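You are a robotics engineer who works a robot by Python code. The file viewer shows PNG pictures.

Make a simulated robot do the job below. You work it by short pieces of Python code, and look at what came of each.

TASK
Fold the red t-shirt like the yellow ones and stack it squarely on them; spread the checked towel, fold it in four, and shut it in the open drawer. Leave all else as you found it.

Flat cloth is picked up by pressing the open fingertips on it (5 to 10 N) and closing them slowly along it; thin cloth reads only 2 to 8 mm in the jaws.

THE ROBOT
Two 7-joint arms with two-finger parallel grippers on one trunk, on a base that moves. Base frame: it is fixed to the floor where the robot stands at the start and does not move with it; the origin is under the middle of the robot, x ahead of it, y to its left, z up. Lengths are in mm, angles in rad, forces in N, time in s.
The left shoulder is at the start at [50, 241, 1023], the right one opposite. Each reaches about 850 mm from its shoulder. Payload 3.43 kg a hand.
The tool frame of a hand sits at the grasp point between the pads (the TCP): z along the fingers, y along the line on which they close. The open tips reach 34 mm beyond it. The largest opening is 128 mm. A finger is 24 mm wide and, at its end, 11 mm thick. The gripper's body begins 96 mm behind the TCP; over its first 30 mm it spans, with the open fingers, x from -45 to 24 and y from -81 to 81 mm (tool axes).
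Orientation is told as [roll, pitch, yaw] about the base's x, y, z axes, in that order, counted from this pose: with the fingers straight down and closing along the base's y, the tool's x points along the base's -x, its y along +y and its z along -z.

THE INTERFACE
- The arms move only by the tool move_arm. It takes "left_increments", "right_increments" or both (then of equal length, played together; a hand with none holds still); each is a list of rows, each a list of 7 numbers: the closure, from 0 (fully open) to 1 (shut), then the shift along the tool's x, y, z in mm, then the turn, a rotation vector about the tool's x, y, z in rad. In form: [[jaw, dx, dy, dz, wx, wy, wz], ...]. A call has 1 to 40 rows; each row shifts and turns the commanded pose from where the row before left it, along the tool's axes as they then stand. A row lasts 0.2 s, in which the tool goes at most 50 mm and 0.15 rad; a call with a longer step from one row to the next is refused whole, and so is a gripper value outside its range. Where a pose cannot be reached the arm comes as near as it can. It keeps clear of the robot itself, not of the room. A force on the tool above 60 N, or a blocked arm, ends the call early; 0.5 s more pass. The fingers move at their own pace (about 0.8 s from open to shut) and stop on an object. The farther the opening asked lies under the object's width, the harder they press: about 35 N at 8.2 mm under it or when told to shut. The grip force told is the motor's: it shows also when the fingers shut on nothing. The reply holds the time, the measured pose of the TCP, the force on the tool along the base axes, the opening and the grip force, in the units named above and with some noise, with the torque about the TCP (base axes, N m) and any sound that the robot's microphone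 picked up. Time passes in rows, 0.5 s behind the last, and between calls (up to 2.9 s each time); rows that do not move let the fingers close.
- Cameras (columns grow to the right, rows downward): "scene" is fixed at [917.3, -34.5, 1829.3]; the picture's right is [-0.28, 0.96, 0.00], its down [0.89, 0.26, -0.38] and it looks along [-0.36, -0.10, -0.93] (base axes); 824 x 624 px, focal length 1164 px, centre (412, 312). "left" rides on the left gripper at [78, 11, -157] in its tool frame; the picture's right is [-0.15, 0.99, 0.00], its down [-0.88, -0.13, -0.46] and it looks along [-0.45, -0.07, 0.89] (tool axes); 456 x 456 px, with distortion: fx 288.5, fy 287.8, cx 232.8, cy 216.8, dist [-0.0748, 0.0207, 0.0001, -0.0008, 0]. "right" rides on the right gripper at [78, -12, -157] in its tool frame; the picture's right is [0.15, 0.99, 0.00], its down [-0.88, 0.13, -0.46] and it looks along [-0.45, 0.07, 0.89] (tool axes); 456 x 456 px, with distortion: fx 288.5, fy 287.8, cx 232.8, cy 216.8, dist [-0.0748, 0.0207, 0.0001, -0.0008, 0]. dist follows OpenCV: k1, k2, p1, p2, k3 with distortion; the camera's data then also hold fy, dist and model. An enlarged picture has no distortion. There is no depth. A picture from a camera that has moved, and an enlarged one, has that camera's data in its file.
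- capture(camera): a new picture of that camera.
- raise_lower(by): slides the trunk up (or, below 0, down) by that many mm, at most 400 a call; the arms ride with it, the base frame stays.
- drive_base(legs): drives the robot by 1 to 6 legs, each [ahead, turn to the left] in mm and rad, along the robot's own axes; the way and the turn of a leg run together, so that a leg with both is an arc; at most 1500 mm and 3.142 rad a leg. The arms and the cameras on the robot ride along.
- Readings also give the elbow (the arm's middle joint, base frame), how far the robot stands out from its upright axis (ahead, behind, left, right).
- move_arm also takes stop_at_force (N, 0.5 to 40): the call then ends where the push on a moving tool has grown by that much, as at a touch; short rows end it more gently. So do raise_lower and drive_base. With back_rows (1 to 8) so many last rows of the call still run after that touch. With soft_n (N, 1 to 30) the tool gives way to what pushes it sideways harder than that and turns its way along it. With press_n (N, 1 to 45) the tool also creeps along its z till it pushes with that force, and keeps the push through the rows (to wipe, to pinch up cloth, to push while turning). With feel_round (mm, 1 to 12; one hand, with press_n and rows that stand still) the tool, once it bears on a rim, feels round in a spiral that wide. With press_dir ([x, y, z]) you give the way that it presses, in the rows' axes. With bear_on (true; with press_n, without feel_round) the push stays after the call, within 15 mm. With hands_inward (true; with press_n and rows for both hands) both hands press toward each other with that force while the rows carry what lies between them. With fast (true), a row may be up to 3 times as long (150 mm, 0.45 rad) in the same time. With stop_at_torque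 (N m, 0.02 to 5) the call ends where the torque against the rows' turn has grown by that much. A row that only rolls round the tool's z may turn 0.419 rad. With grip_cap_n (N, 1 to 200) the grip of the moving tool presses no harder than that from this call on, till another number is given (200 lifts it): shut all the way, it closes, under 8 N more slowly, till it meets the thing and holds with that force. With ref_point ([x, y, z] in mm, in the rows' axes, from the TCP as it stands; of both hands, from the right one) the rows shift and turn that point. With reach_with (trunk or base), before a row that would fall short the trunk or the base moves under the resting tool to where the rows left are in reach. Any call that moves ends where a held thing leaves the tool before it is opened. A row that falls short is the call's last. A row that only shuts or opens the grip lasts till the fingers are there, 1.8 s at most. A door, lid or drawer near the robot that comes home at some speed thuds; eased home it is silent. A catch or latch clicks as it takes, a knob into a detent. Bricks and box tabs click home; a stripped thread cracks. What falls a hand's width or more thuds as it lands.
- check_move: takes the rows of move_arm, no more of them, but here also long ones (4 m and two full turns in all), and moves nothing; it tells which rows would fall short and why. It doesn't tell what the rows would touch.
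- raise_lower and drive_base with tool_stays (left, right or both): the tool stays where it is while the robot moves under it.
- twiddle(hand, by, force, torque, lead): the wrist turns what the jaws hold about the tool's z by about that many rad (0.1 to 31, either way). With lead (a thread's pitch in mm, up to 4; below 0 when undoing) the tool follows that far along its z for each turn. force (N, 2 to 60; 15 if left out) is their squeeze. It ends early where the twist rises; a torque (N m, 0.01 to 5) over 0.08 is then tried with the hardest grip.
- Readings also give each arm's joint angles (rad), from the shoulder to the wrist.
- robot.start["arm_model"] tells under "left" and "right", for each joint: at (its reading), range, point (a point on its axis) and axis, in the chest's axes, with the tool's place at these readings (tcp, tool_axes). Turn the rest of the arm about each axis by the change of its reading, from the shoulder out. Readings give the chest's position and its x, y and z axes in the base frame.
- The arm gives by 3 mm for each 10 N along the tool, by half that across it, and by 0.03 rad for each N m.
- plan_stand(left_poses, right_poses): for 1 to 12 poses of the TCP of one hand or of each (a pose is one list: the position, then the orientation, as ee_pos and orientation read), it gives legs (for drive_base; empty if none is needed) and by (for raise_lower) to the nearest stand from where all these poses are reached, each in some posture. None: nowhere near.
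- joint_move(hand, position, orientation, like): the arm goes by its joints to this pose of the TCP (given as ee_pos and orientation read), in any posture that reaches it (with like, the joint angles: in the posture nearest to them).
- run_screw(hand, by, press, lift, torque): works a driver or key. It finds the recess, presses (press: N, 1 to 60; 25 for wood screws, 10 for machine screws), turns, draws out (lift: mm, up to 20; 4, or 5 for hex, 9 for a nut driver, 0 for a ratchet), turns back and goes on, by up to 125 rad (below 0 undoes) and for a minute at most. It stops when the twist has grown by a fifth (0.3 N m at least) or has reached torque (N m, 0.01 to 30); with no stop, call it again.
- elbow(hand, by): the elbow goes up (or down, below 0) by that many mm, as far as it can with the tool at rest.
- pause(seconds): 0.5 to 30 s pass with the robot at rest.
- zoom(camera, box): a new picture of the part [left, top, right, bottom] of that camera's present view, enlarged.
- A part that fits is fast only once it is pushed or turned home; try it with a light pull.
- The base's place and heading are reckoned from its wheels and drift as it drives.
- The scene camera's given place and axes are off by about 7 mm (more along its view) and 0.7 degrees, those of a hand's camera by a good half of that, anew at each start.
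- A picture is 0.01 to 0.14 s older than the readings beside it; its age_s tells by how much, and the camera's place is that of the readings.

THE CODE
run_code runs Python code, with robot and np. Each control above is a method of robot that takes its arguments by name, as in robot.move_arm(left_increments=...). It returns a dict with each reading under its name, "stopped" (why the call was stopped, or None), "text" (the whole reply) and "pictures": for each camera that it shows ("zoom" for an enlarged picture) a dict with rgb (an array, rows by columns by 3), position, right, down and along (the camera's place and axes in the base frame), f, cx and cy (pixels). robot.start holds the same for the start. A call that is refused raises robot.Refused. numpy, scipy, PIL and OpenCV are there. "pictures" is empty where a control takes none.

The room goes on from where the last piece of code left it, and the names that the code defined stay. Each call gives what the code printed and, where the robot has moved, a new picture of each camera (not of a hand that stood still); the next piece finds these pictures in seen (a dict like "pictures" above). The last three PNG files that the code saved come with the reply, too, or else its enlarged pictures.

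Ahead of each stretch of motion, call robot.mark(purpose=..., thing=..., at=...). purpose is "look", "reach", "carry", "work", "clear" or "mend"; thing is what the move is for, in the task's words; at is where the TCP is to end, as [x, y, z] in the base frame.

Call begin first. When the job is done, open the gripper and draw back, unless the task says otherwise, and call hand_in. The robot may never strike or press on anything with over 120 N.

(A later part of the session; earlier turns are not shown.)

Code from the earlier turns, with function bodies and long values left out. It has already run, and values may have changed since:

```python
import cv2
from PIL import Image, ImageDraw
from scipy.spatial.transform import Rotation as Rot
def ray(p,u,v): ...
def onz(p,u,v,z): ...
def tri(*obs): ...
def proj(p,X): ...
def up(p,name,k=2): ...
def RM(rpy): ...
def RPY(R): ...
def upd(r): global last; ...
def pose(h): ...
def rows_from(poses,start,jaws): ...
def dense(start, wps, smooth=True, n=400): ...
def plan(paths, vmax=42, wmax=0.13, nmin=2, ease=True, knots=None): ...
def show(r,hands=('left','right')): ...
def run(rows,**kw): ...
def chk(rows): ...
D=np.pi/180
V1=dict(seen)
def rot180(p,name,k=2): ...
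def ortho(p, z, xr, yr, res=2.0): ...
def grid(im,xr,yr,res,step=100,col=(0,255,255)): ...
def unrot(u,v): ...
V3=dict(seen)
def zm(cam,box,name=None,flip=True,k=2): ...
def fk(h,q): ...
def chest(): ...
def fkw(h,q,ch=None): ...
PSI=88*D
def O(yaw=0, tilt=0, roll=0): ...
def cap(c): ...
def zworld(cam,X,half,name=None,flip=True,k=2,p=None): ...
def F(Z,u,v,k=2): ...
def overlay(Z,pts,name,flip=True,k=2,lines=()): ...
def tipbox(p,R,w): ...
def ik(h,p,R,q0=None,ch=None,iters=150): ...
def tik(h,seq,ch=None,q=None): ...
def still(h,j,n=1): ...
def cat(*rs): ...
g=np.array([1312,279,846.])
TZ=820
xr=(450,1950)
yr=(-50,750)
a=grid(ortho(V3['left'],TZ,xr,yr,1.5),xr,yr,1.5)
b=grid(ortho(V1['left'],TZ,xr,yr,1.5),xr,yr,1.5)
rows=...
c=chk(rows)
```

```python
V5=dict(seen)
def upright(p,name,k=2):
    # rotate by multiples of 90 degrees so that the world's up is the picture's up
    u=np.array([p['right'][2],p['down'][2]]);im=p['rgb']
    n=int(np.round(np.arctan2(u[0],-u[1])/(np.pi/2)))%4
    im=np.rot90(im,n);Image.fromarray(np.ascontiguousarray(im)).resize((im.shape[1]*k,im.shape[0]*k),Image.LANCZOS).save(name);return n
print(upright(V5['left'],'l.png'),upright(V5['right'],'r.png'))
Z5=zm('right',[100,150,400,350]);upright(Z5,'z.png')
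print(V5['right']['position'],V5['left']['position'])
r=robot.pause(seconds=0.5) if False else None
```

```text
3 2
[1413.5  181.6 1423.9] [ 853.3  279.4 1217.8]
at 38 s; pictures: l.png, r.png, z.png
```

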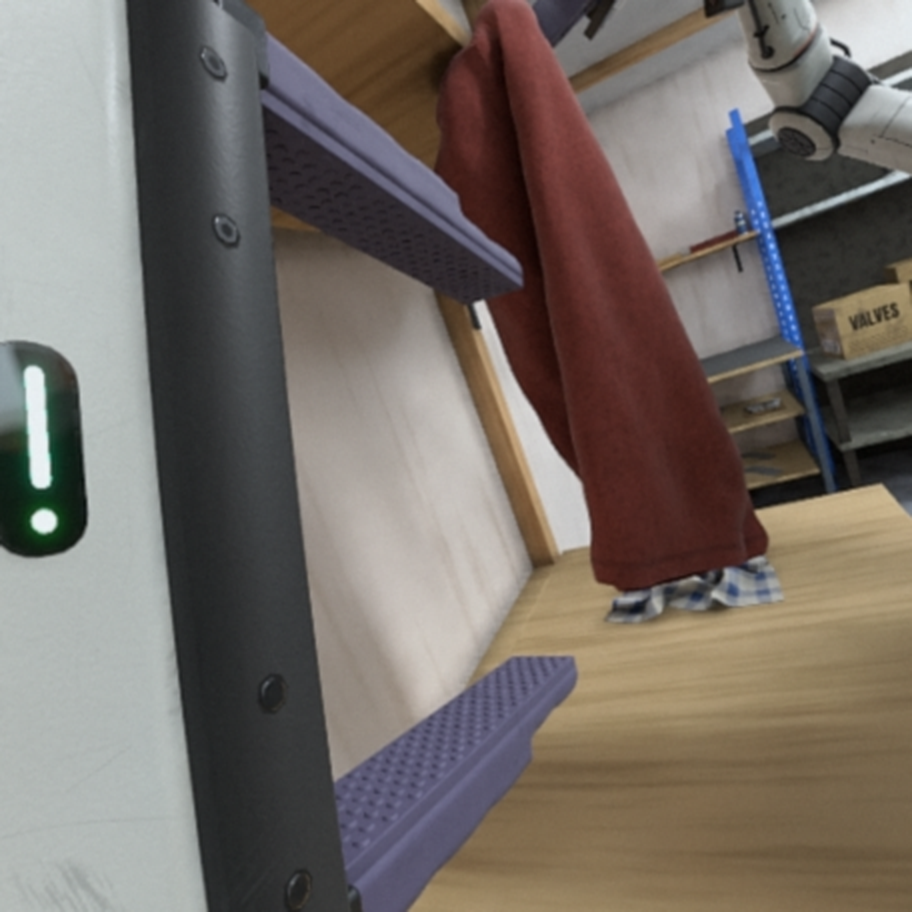

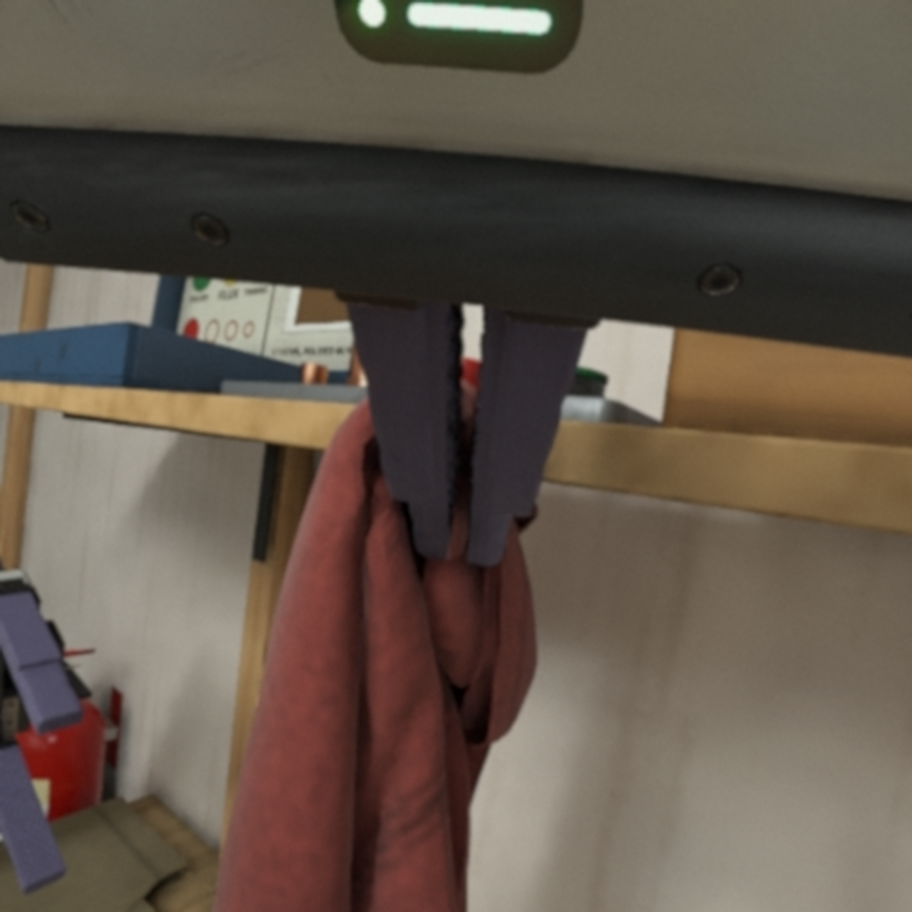

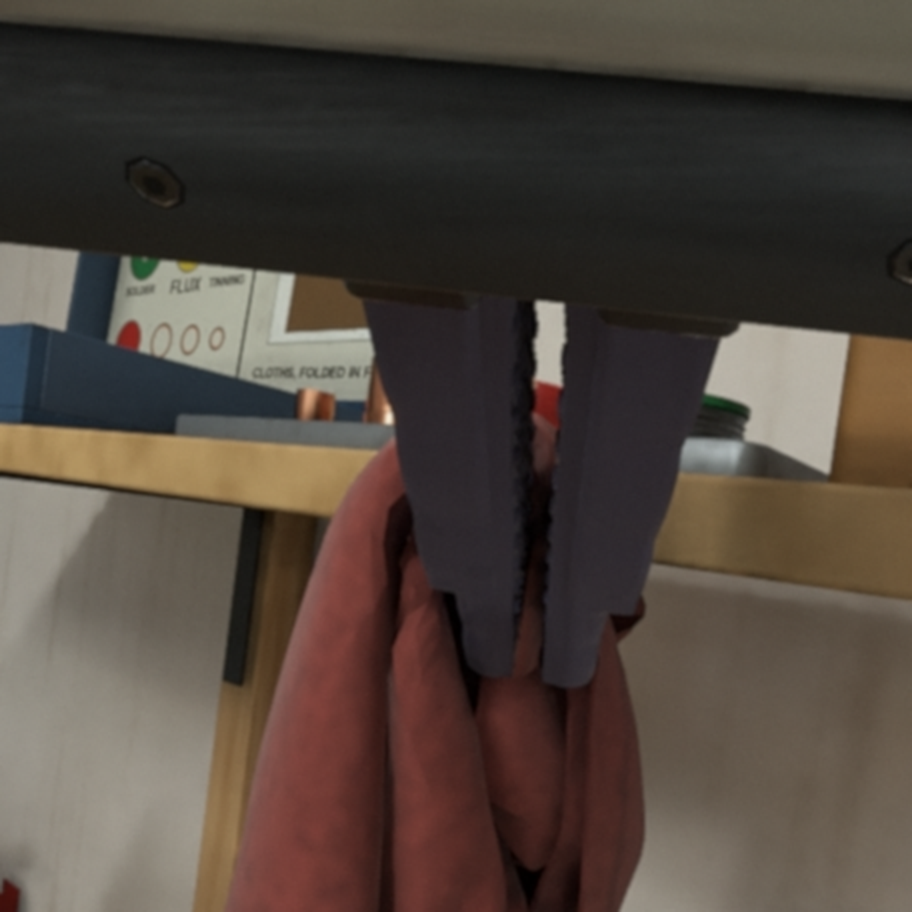

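```python
Rr=V5['right'];L=V5['left']
def ony(p,u,v,y,x0=1300):
    o,d=ray(p,u,v);n=np.array([np.cos(PSI),np.sin(PSI),0]);return o+d*((np.array([x0,y,0])-o)@n)/(d@n)
for y in (340,360,380):
    print(y,[ony(*F(Rr,*uv),y) for uv in [(900,528),(900,447),(20,405),(20,381)]])
def U(p,u,v,n,k=2):
    H,W=p['rgb'].shape[:2];u=(u+.5)/k-.5;v=(v+.5)/k-.5
    if n==0: return p,u,v
    if n==2: return p,W-1-u,H-1-v
    if n==1: return p,W-1-v,u
    if n==3: return p,v,H-1-u
for y in (340,360,380): print(y,ony(*U(L,418,2,3),y),ony(*U(L,462,45,3),y))
def onx(p,u,v,x):
    o,d=ray(p,u,v);return o+d*(x-o[0])/d[0]
for uv in [(600,582),(765,545),(500,5),(580,475),(520,380)]: print(onx(*U(L,*uv,3),1300))
Za=zm('left',[0,90,170,260]);upright(Za,'a.png');Zb=zm('left',[140,50,320,230]);upright(Zb,'b.png')
```

```text
340 [array([1430.6,  335.4, 1422.5]), array([1428.5,  335.5, 1439.9]), array([ 912.5,  353.5, 1423.8]), array([ 906.5,  353.7, 1441.9])]
360 [array([1432.8,  355.4, 1422.3]), array([1430.4,  355.4, 1442. ]), array([ 847.7,  375.8, 1423.8]), array([ 840.8,  376. , 1444.2])]
380 [array([1435. ,  375.3, 1422.1]), array([1432.4,  375.4, 1444. ]), array([ 782.8,  398.1, 1423.7]), array([ 775.1,  398.3, 1446.6])]
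340 [1138.3  345.6 1381.9] [1195.8  343.6 1382.9]
360 [1213.1  363.  1425. ] [1285.7  360.5 1426.2]
380 [1287.9  380.4 1468.1] [1375.6  377.4 1469.5]
[1300.   396.2 1008. ]
[1300.   262.7 1011.5]
[1300.   328.9 1443.5]
[1300.   383.5 1103.1]
[1300.   405.1 1191. ]
at 38 s; pictures: a.png, b.png
```

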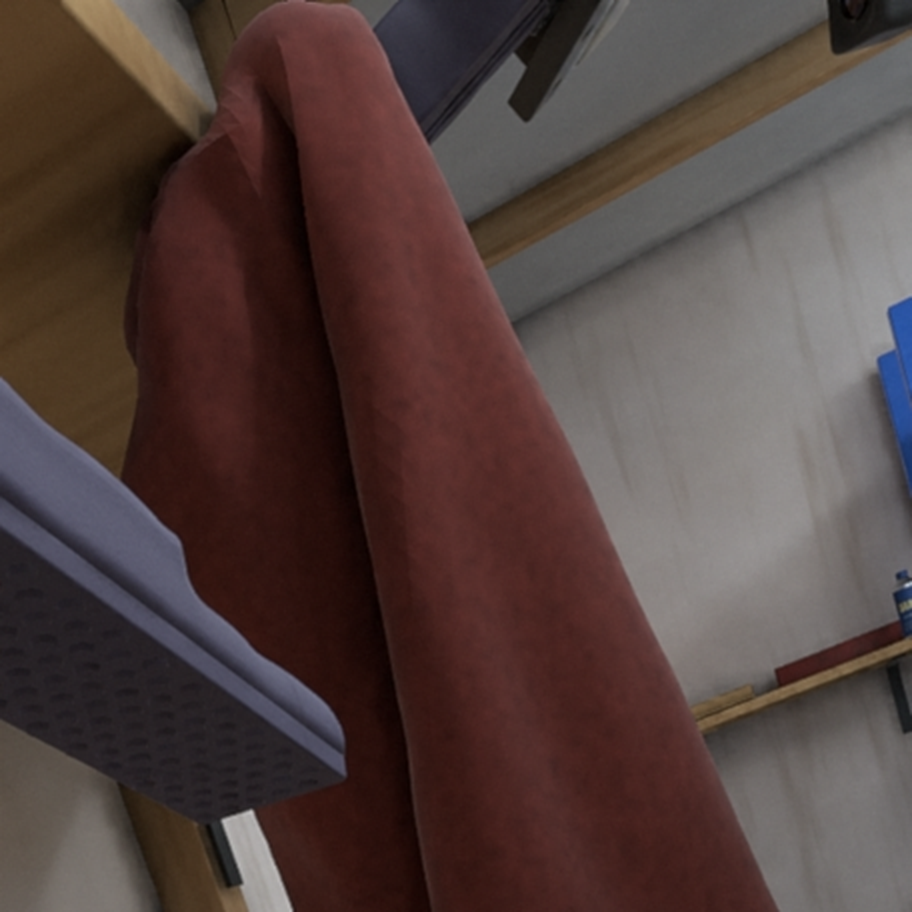

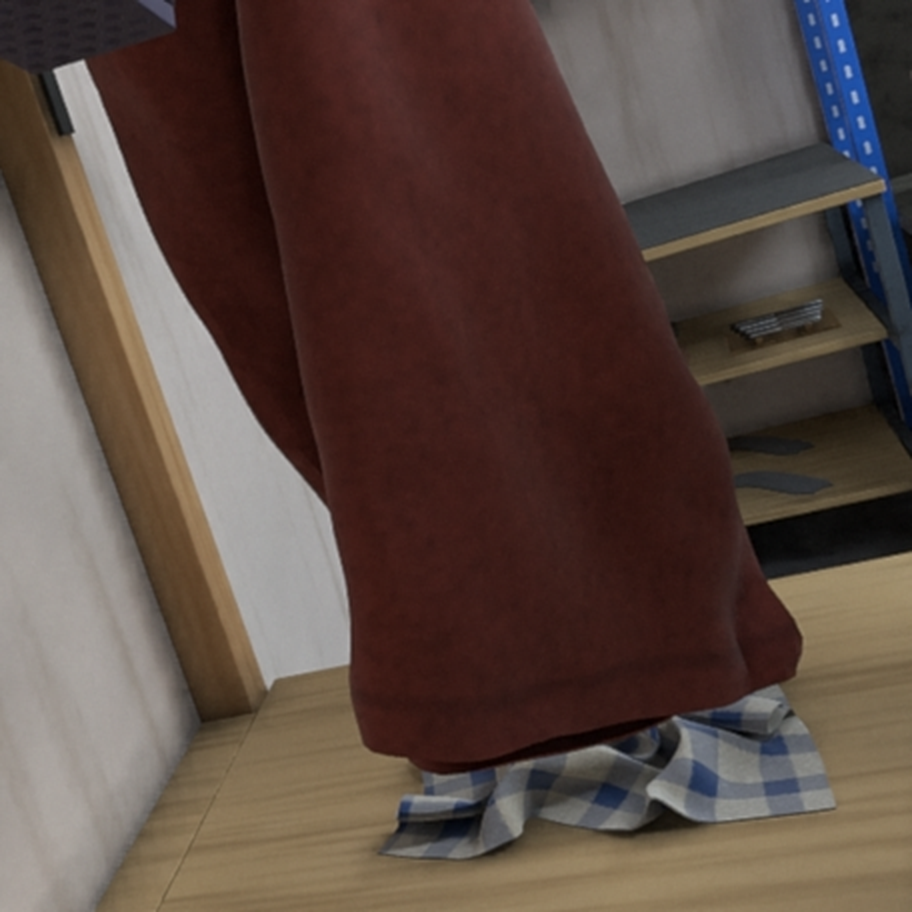

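```python
rows=plan({'right':[([1322,290,1398],O(40,64),1),([1330,230,1395],O(88,72),1)],
           'left':[([1013,300,1190],O(-3,5,-75),0),([1010,245,1195],O(-2,5,-80),0)]},vmax=25,wmax=0.1)
c=chk(rows)
if 'every row' in c['text']:
    robot.mark(purpose='mend',thing='red t-shirt',at=[1330,230,1395])
    r=run(rows);print(r['left_joint angles'],r['right_joint angles'])
    p=cap('left');V6={'left':p,'right':cap('right')};upright(p,'l.png')
    Za=zm('left',[0,40,200,240]);upright(Za,'a.png');Zb=zm('left',[130,20,330,220]);upright(Zb,'b.png')
```

```text
12 rows: right hand would fall short: row 10, 11 (row 10: joint 7 at its end (1 is at the shoulder); short by 4.0 mm and 0.105 rad; another posture of the arm reaches the last pose; with reach_with the robot looks for a place from which the rows are in reach)
at 38 s; pictures: scene
```

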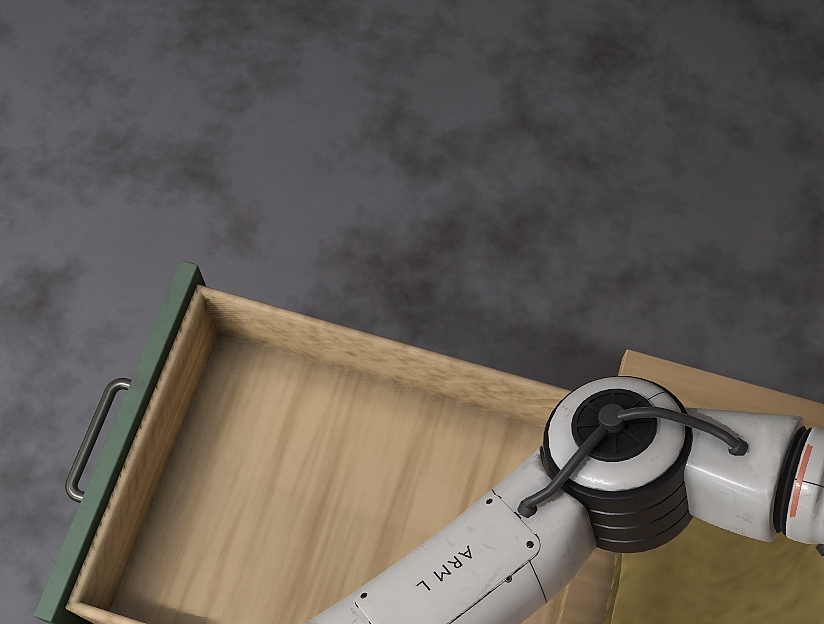

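```python
def RZ(R,a): return R@Rot.from_euler('z',a*D).as_matrix()
rows=plan({'right':[([1322,290,1398],RZ(O(40,64),4),1),([1330,230,1395],RZ(O(88,72),18),1)],
           'left':[([1013,300,1190],O(-3,5,-75),0),([1010,245,1195],O(-2,5,-80),0)]},vmax=25,wmax=0.1)
c=chk(rows)
if 'every row' in c['text']:
    robot.mark(purpose='mend',thing='red t-shirt',at=[1330,230,1395])
    r=run(rows);print(r['left_joint angles'],r['right_joint angles'])
    p=cap('left');V6={'left':p,'right':cap('right')};upright(p,'l.png')
    Za=zm('left',[0,40,200,240]);upright(Za,'a.png');Zb=zm('left',[130,20,330,220]);upright(Zb,'b.png')
```

```text
11 rows: every row is in reach
t 41.1 stopped: None
  right [1330.1, 229.6, 1395.9] [0.756, -1.143, 2.262] F [2.8, -0.8, -2.5] w 4.7 g 35.1 elb [1670.0, 135.0, 1201.0]
  left [1010.3, 244.4, 1195.2] [-1.402, -0.085, 1.501] F [0.8, -2.5, 0.5] w 127.9 g 0.0 elb [716.0, -23.0, 1144.0]
   left joints allow a turn about the tool's z of: [0.175, -5.934] | right joints allow a turn about the tool's z of: [6.283, 0.0] | stops so far: 1, the hardest at 71 N
[1.342, 1.379, -1.038, 1.655, -0.253, 1.407, -2.88] [1.696, 0.599, -0.553, 1.562, -1.007, 1.419, -3.014]
at 42 s; pictures: scene, right, left, l.png, a.png, b.png
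```

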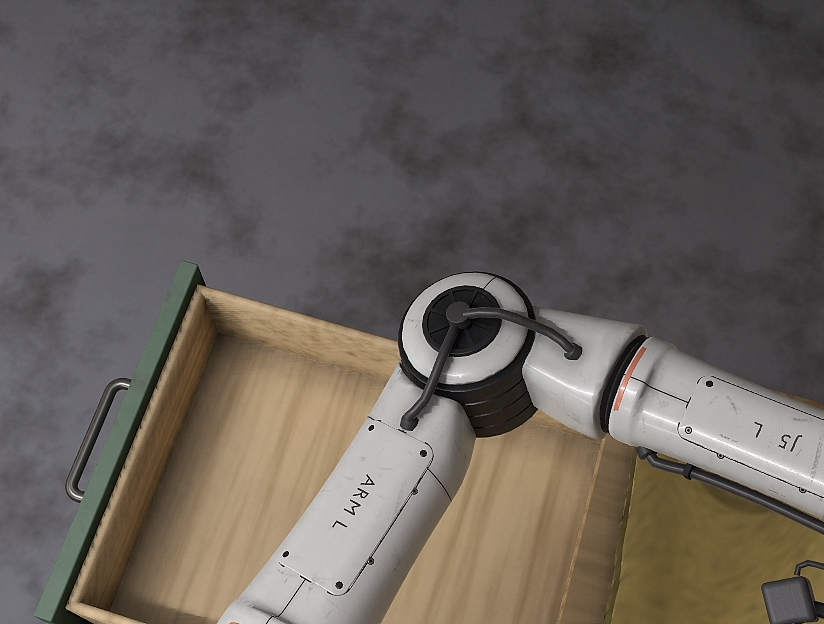

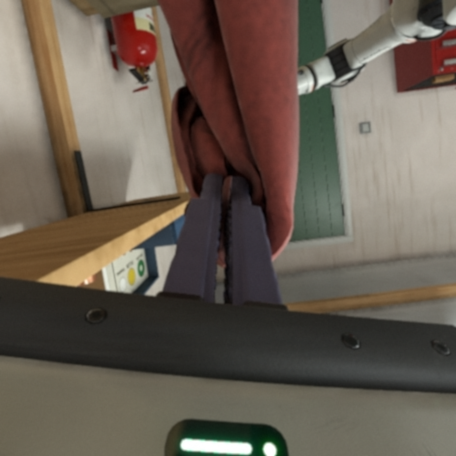

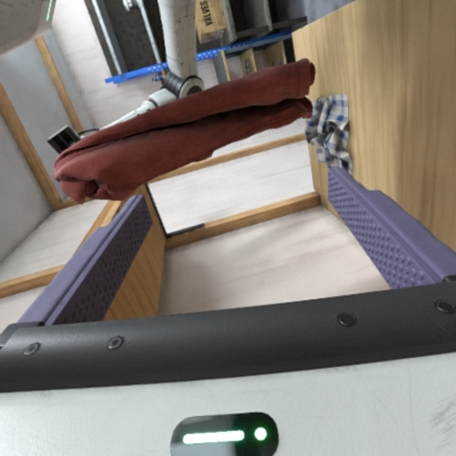

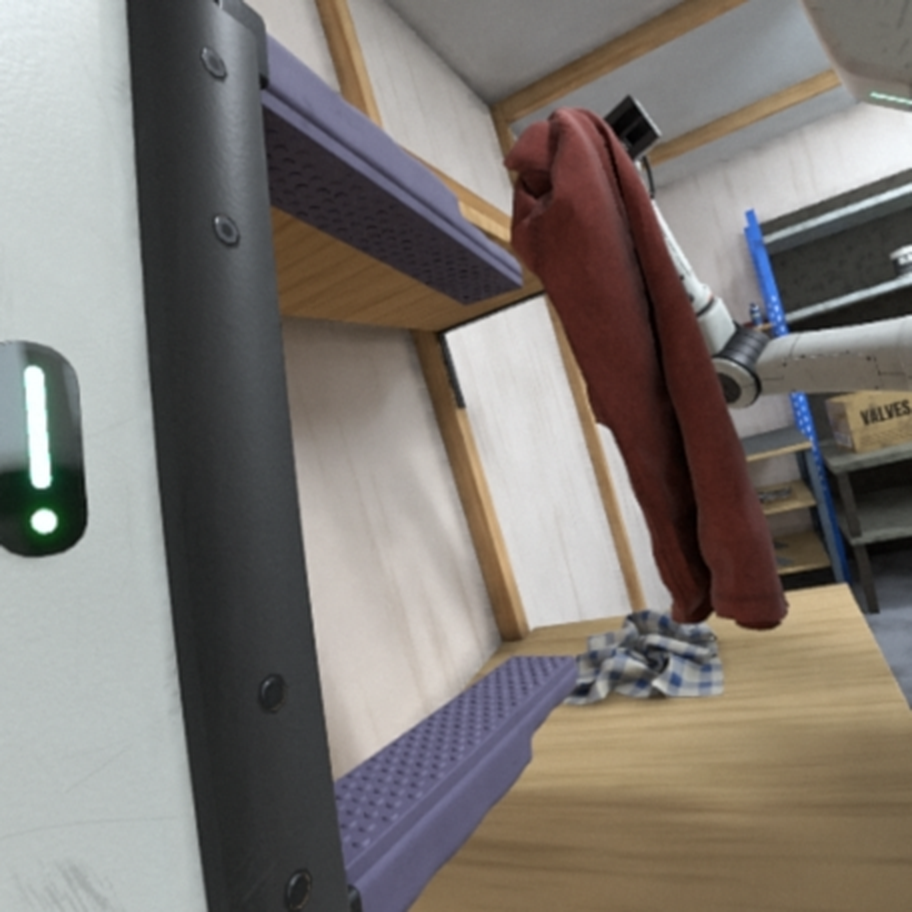

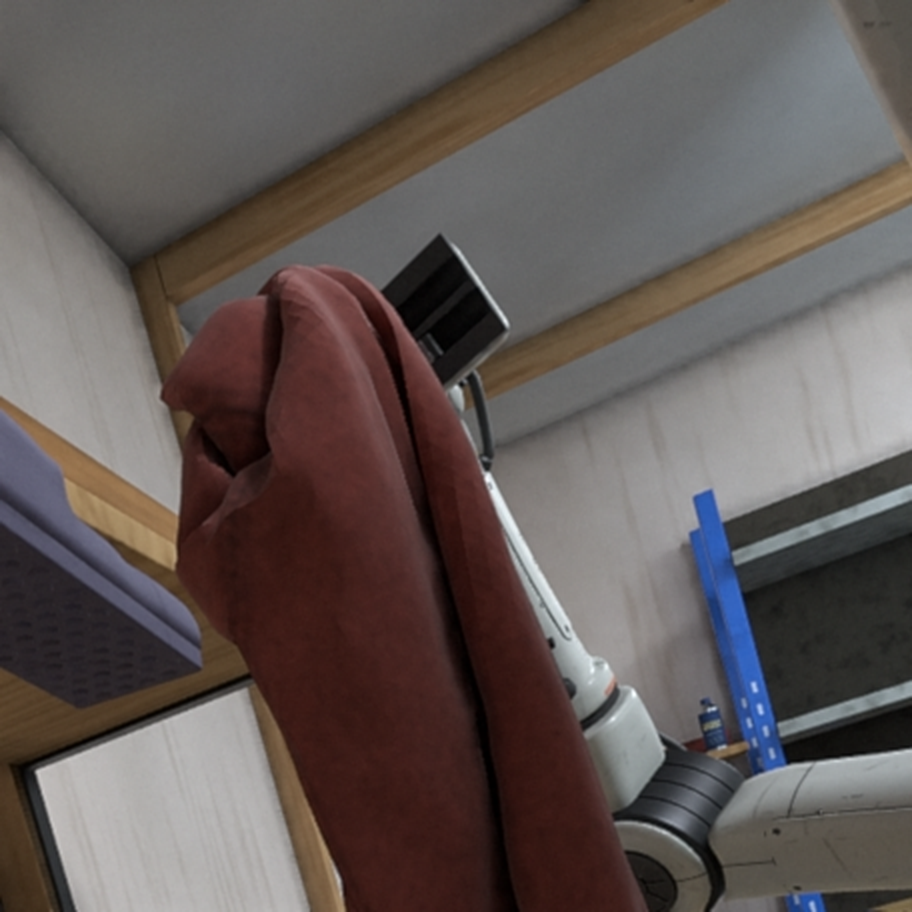

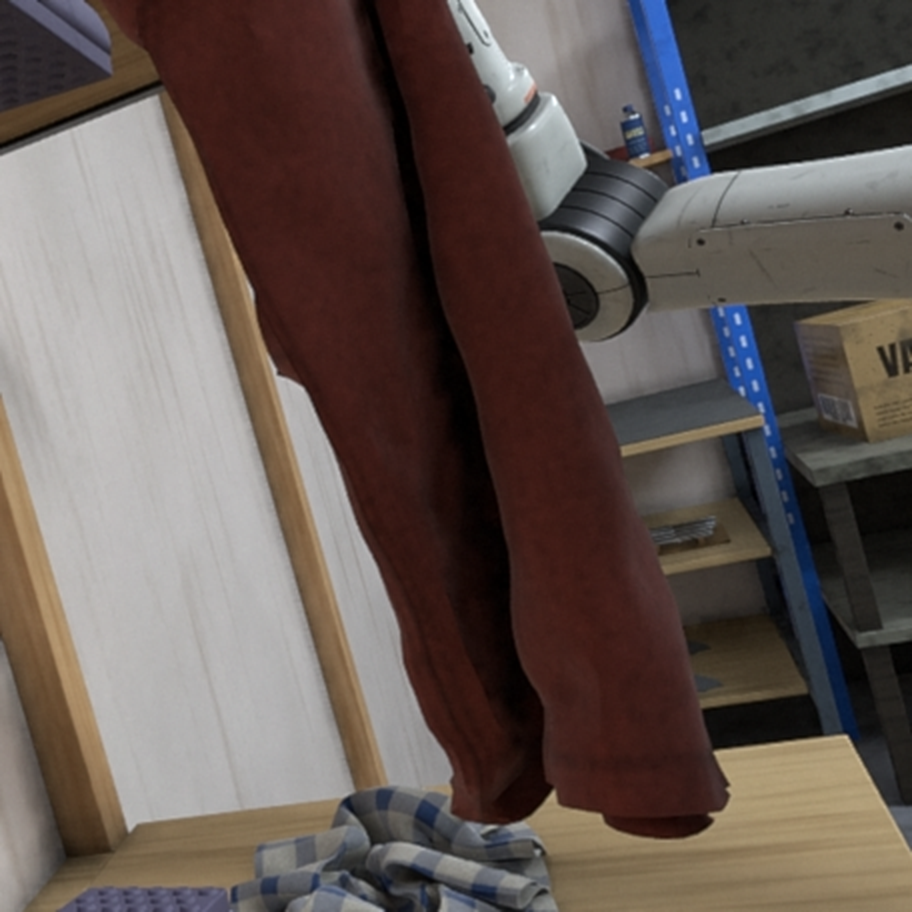

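```python
def bright(p,g=0.6):
    q=dict(p);im=p['rgb'].astype(float)/255;q['rgb']=(np.clip(im*1.25,0,1)**g*255).astype(np.uint8);return q
def enh(p,clip=3.0):
    q=dict(p);lab=cv2.cvtColor(np.ascontiguousarray(p['rgb']),cv2.COLOR_RGB2LAB)
    lab[...,0]=cv2.createCLAHE(clipLimit=clip,tileGridSize=(3,3)).apply(cv2.GaussianBlur(lab[...,0],(0,0),0.7));q['rgb']=cv2.cvtColor(lab,cv2.COLOR_LAB2RGB);return q
Z6a=zm('left',[240,50,325,135]);upright(enh(Z6a),'a.png')
Z6b=zm('left',[165,90,265,190]);upright(enh(Z6b),'b.png')
Z6c=zm('left',[45,120,145,220]);upright(enh(Z6c),'c.png')
```

```text
at 43 s; pictures: a.png, b.png, c.png
```

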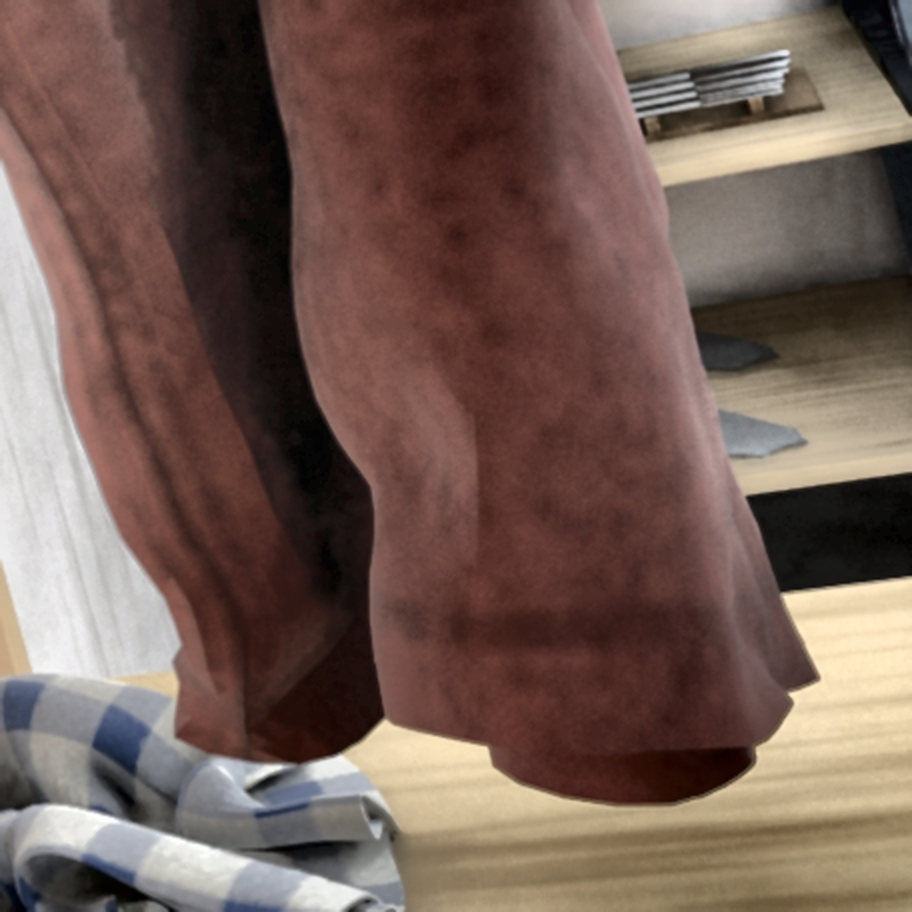

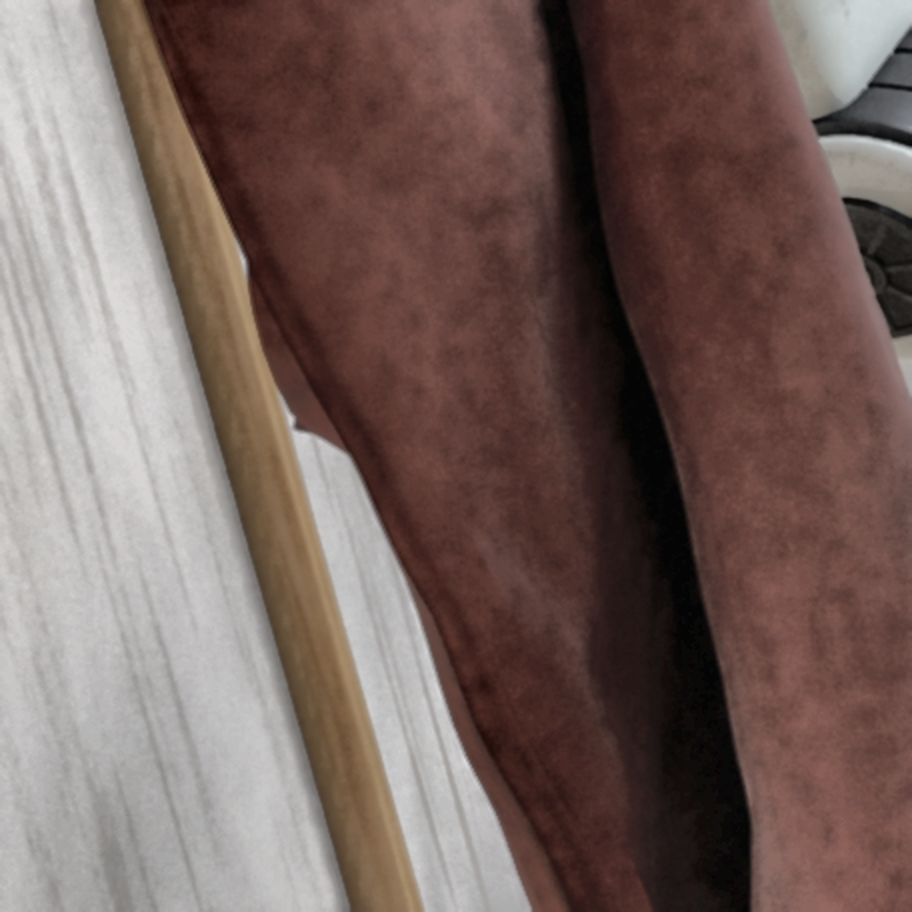

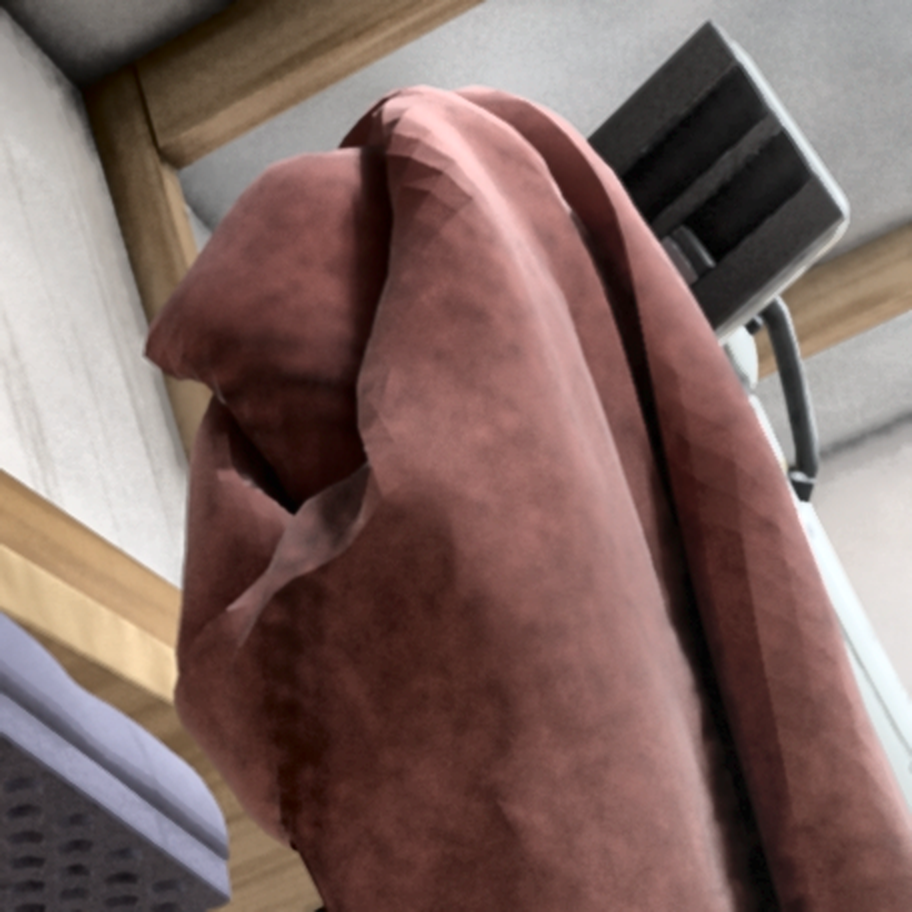

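```python
rows=plan({'right':[([1335,225,1385],RZ(O(55,35),12),1),([1340,220,1385],O(-5,8),1),([1340,220,1385],O(-75,0,8),1)]},vmax=25,wmax=0.13)
c=chk(rows)
tik('right',[([1335,225,1385],RZ(O(55,35),12),1),([1340,220,1385],O(-5,8),1),([1340,220,1385],O(-75,0,8),1)])
if 'every row' in c['text']:
    robot.mark(purpose='work',thing='red t-shirt',at=[1340,220,1385])
    r=run(rows);print(r['right_joint angles'])
    p=cap('left');V7={'left':p,'right':cap('right')};upright(p,'l.png')
    Z7a=zm('left',[40,40,220,220]);upright(enh(Z7a),'a.png');Z7b=zm('left',[170,10,370,210]);upright(enh(Z7b),'b.png')
```

```text
24 rows: every row is in reach
right [1335  225 1385] [2.23, 0.43, -0.94, 1.33, -1.2, 1.9, -2.62] err 0 0.00 elbow [1616.4  100.3 1336.4]
right [1340  220 1385] [2.9, -0.06, -2.5, 0.81, -0.21, 1.98, -2.5] err 3 0.01 elbow [1467.9  -28.  1446.7]
right [1340  220 1385] [2.89, -0.06, -2.53, 0.79, -0.15, 1.98, -1.29] err 0 0.00 elbow [1469.8  -26.7 1446.5]
t 48.2 stopped: None
  right [1339.0, 220.0, 1385.5] [0.134, -0.003, 0.225] F [0.0, 1.0, -1.2] w 4.4 g 34.8 elb [1487.0, -9.0, 1443.0]
   right joints allow a turn about the tool's z of: [4.189, -1.745] | stops so far: 1, the hardest at 71 N
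[2.826, 0.003, -2.295, 0.777, -0.346, 2.012, -1.185]
at 49 s; pictures: scene, right, l.png, a.png, b.png
```

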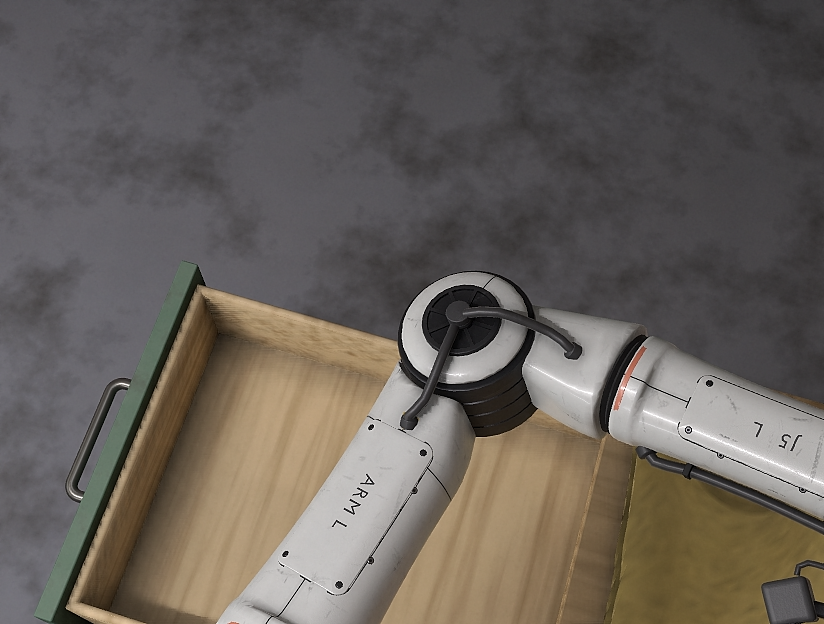

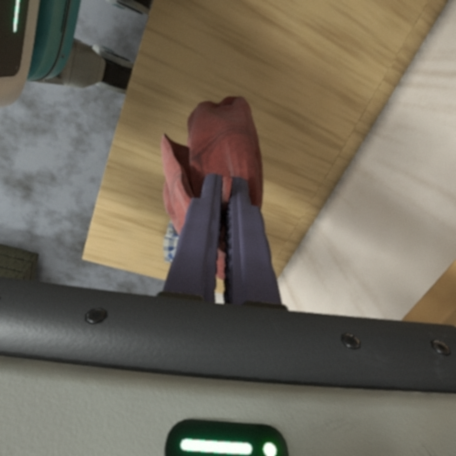

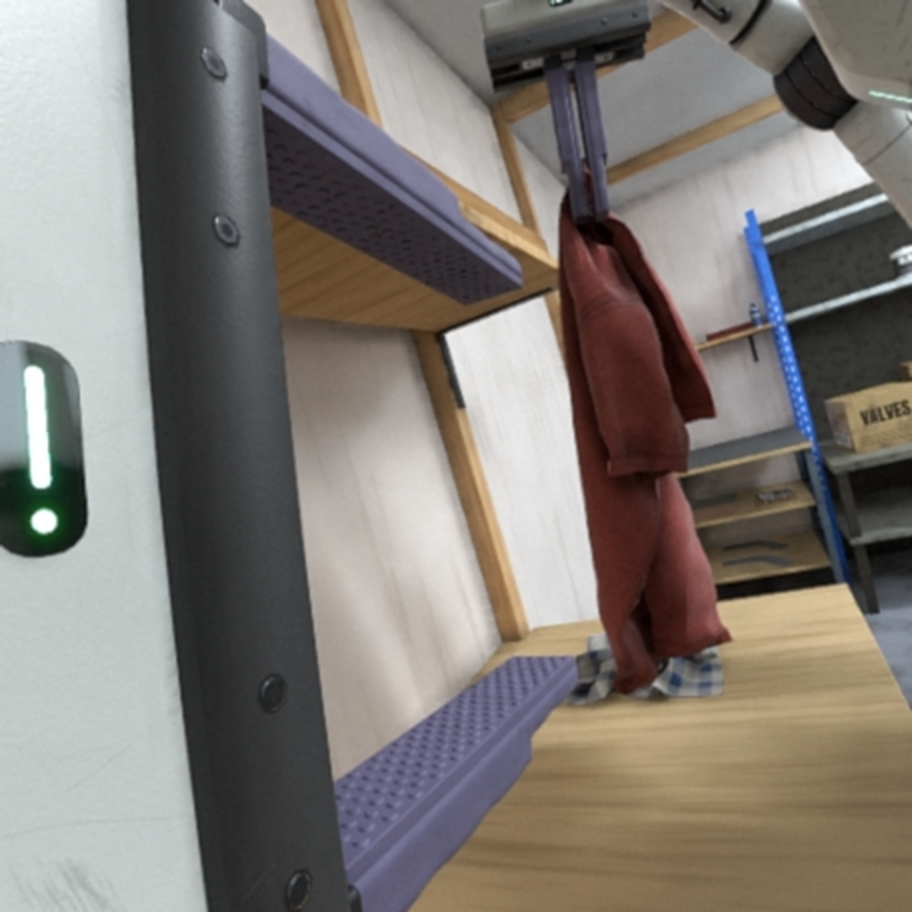

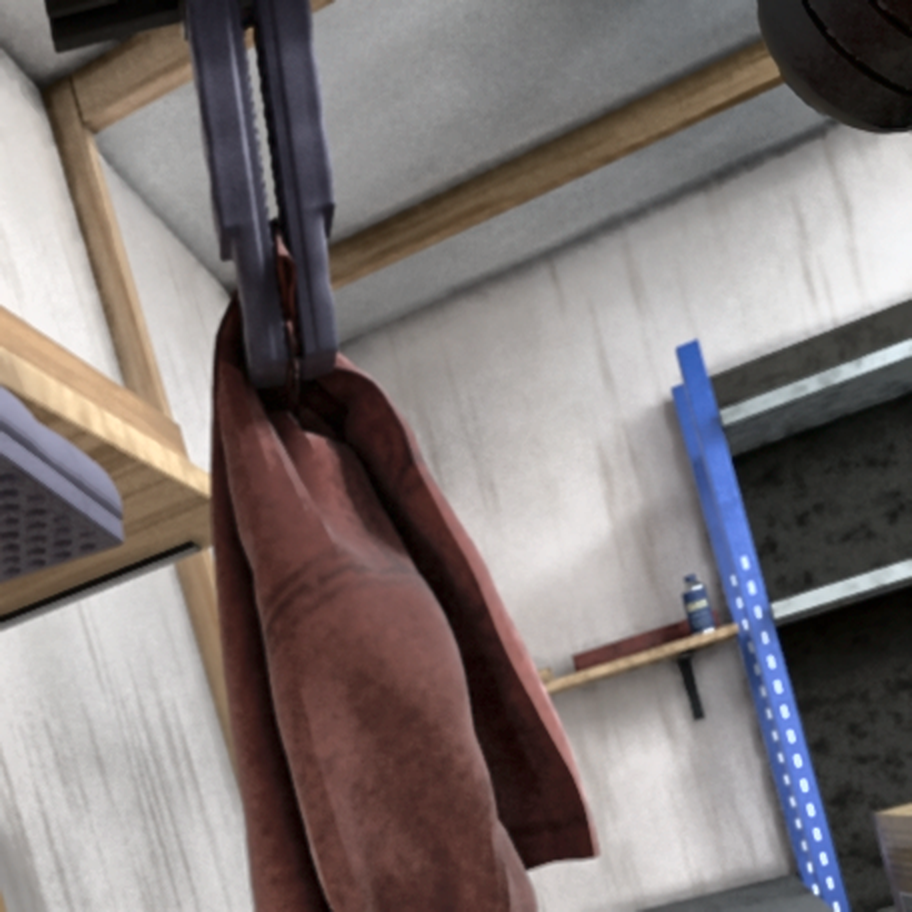

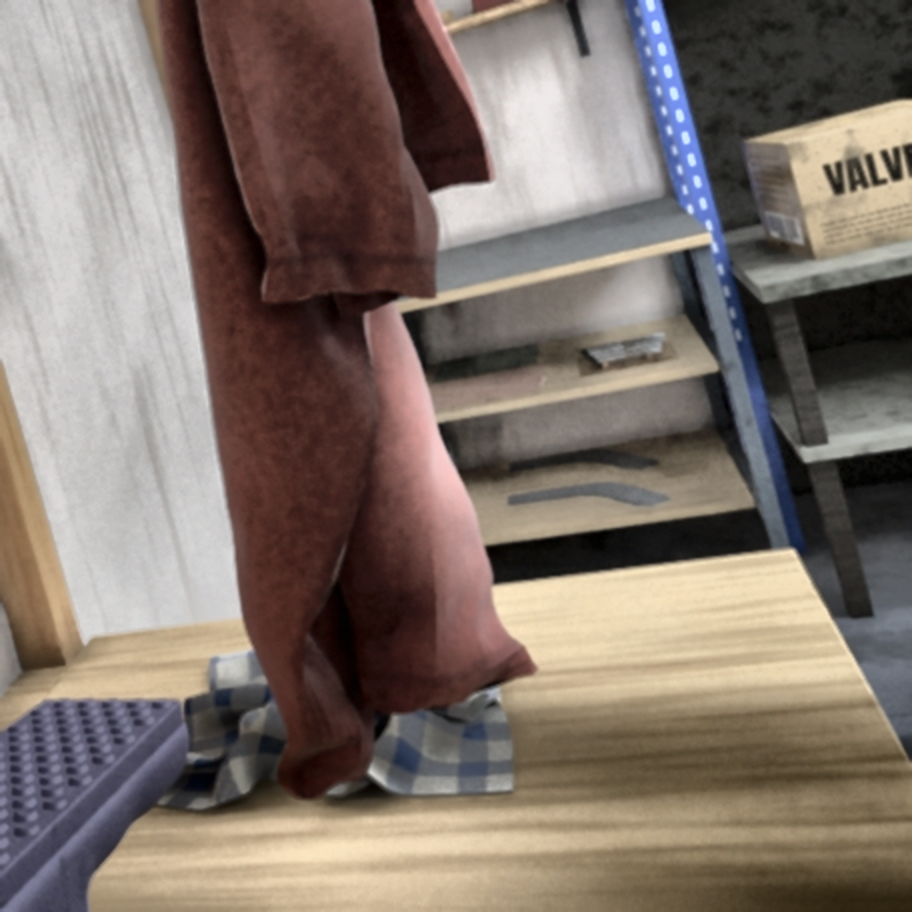

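```python
Z7r=zm('right',[150,80,290,220]);Image.fromarray(enh(Z7r)['rgb']).resize((912,912),Image.LANCZOS).save('a.png')
Z7c=zm('left',[85,95,185,195]);upright(enh(Z7c),'b.png')
Z7d=zm('left',[150,85,250,185]);upright(enh(Z7d),'c.png')
```

```text
at 50 s; pictures: a.png, b.png, c.png
```

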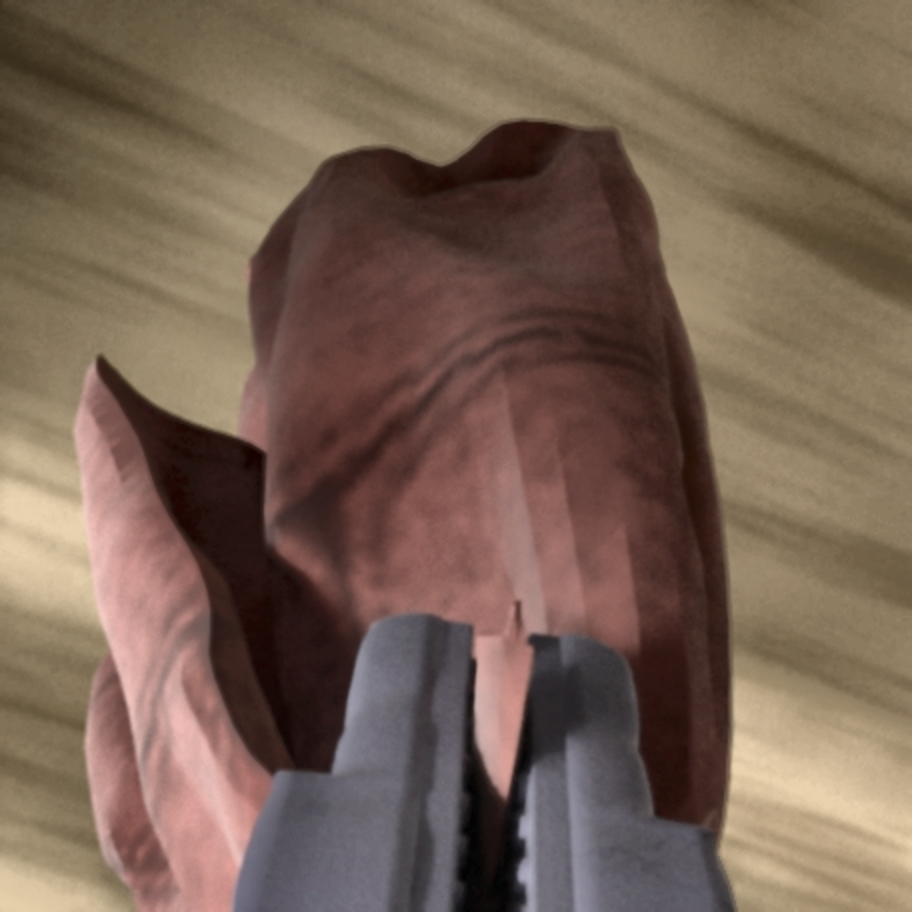

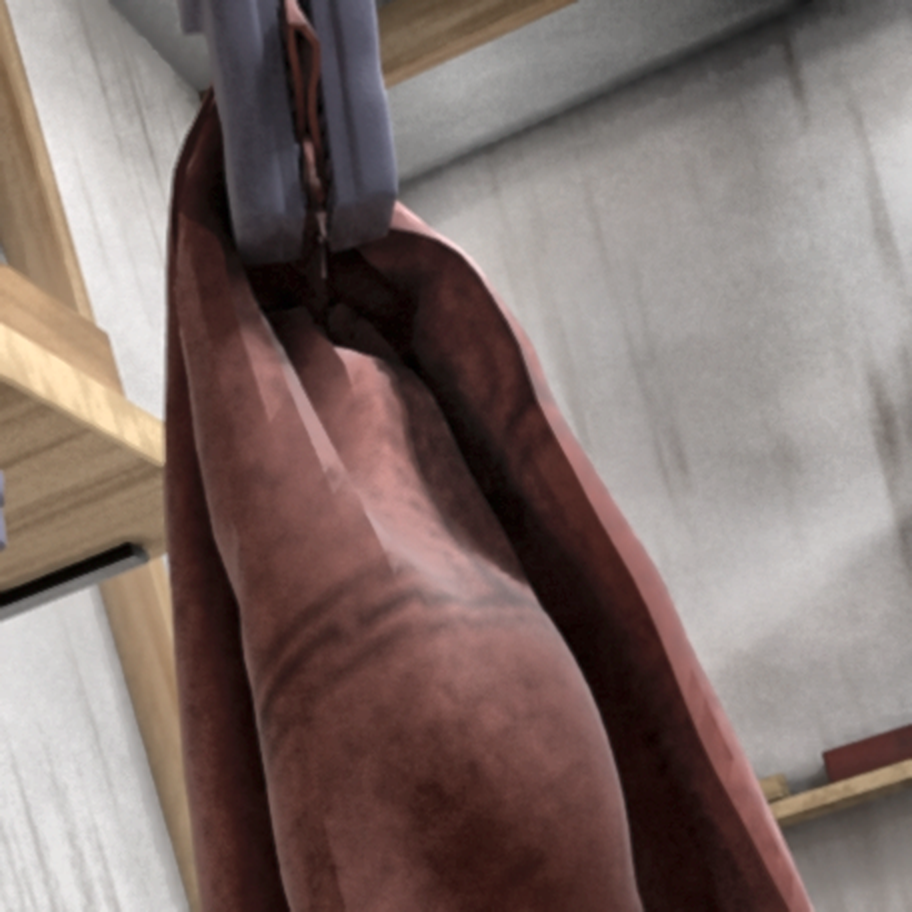

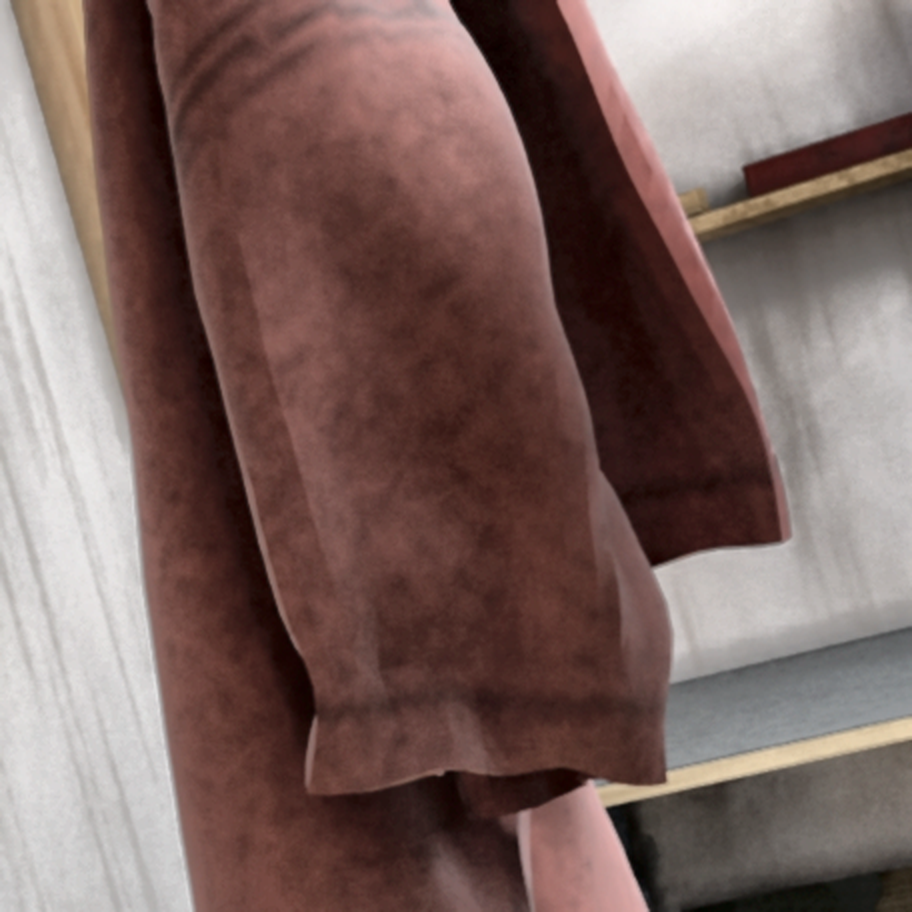

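```python
def N(Z,u,v,k=2): return U(Z,u,v,0,k)
print('ridge/seam',tri(N(Z7r,502,362),U(Z7c,392,570,3)))
print('seam mid',tri(N(Z7r,500,340),U(Z7c,410,600,3)))
print('seam robot side',tri(N(Z7r,275,530),U(Z7c,540,608,3)))
print('seam wall side',tri(N(Z7r,665,375),U(Z7c,262,690,3)))
print('other cuff tip',tri(N(Z7r,100,357),U(Z7d,788,540,3)))
print('near cuff',tri(N(Z7r,615,130),U(Z7d,310,792,3)),tri(N(Z7r,250,265),U(Z7d,665,782,3)))
print('other seam',tri(N(Z7r,190,630),U(Z7c,545,400,3)))
print('finger tip',tri(N(Z7r,500,632),U(Z7c,318,215,3)),pose('right')[0]+pose('right')[1]@[12,0,34])
```

```text
ridge/seam (array([1311.6,  223. , 1282.3]), [4.7, 4.7])
seam mid (array([1309.9,  222. , 1276.2]), [3.9, 3.9])
seam robot side (array([1347.7,  202.5, 1272.8]), [5.5, 5.5])
seam wall side (array([1306.9,  249.3, 1269.1]), [4.9, 4.9])
other cuff tip (array([1357.2,  171.1, 1165.1]), [6.0, 6.0])
near cuff (array([1282.4,  253.8, 1148.7]), [5.5, 5.5]) (array([1335.8,  198.1, 1129.4]), [9.2, 9.2])
other seam (array([1353.4,  192.5, 1309.6]), [5.4, 5.4])
finger tip (array([1328.3,  220.9, 1348.9]), [4.7, 4.7]) [1326.4  221.8 1351.8]
at 50 s; pictures: none, as the robot has not moved
```

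```python
RL=O(113,-80);dz=RL[:,2];print(dz*100)
ridge=np.array([1311,223,1280.]);G=ridge-9*dz
tik('left',[(G-110*dz,RL),(G,RL),([1120,250,1330],O(90,-30))])
rows=plan({'left':[(G-200*dz+[0,25,-30],Rot.from_rotvec(Rot.from_matrix(RL@pose('left')[1].T).as_rotvec()*0.7).as_matrix()@pose('left')[1],0.3),(G-85*dz,RL,0.45)]},vmax=35)
c=chk(rows)
if 'every row' in c['text']:
    robot.mark(purpose='reach',thing='red t-shirt',at=G.tolist())
    r=run(rows);print(r['left_joint angles'])
    V8={c:cap(c) for c in ('left','right')}
    Z8=zworld('left',ridge,70,p=V8['left']);overlay(enh(Z8),[ridge],'a.png',flip=False,lines=tipbox(G,RL,70))
    Z8r=zworld('right',ridge+[-20,0,0],90,p=V8['right']);overlay(enh(Z8r),[ridge],'b.png',flip=False,lines=tipbox(G,RL,70)+tipbox(*pose('left'),70))
```

```text
[ 91.9  35.3 -17.4]
left [1201.6  181.  1300.7] [2.29, 1.26, -1.53, 2.32, -0.92, 0.52, 0.03] err 0 0.00 elbow [ 729.1  -12.9 1228.3]
left [1302.7  219.8 1281.6] [2.44, 0.85, -1.86, 2.23, -1.5, 0.19, 0.61] err 0 0.00 elbow [ 799.5   44.8 1316.4]
left [1120  250 1330] [2.41, 0.63, -1.62, 1.2, -0.63, 1.82, -0.67] err 0 0.00 elbow [ 852.7   72.8 1346.8]
15 rows: every row is in reach
t 53.1 stopped: None
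  left [1224.7, 189.7, 1296.1] [-0.018, 1.391, -2.794] F [-0.1, -2.4, -0.3] w 71.8 g 0.1 elb [746.0, 38.0, 1208.0]
   left joints allow a turn about the tool's z of: [3.316, -3.665] | stops so far: 1, the hardest at 71 N
[1.899, 1.133, -1.136, 2.311, -1.22, 0.611, 0.265]
at 54 s; pictures: scene, left, a.png, b.png
```

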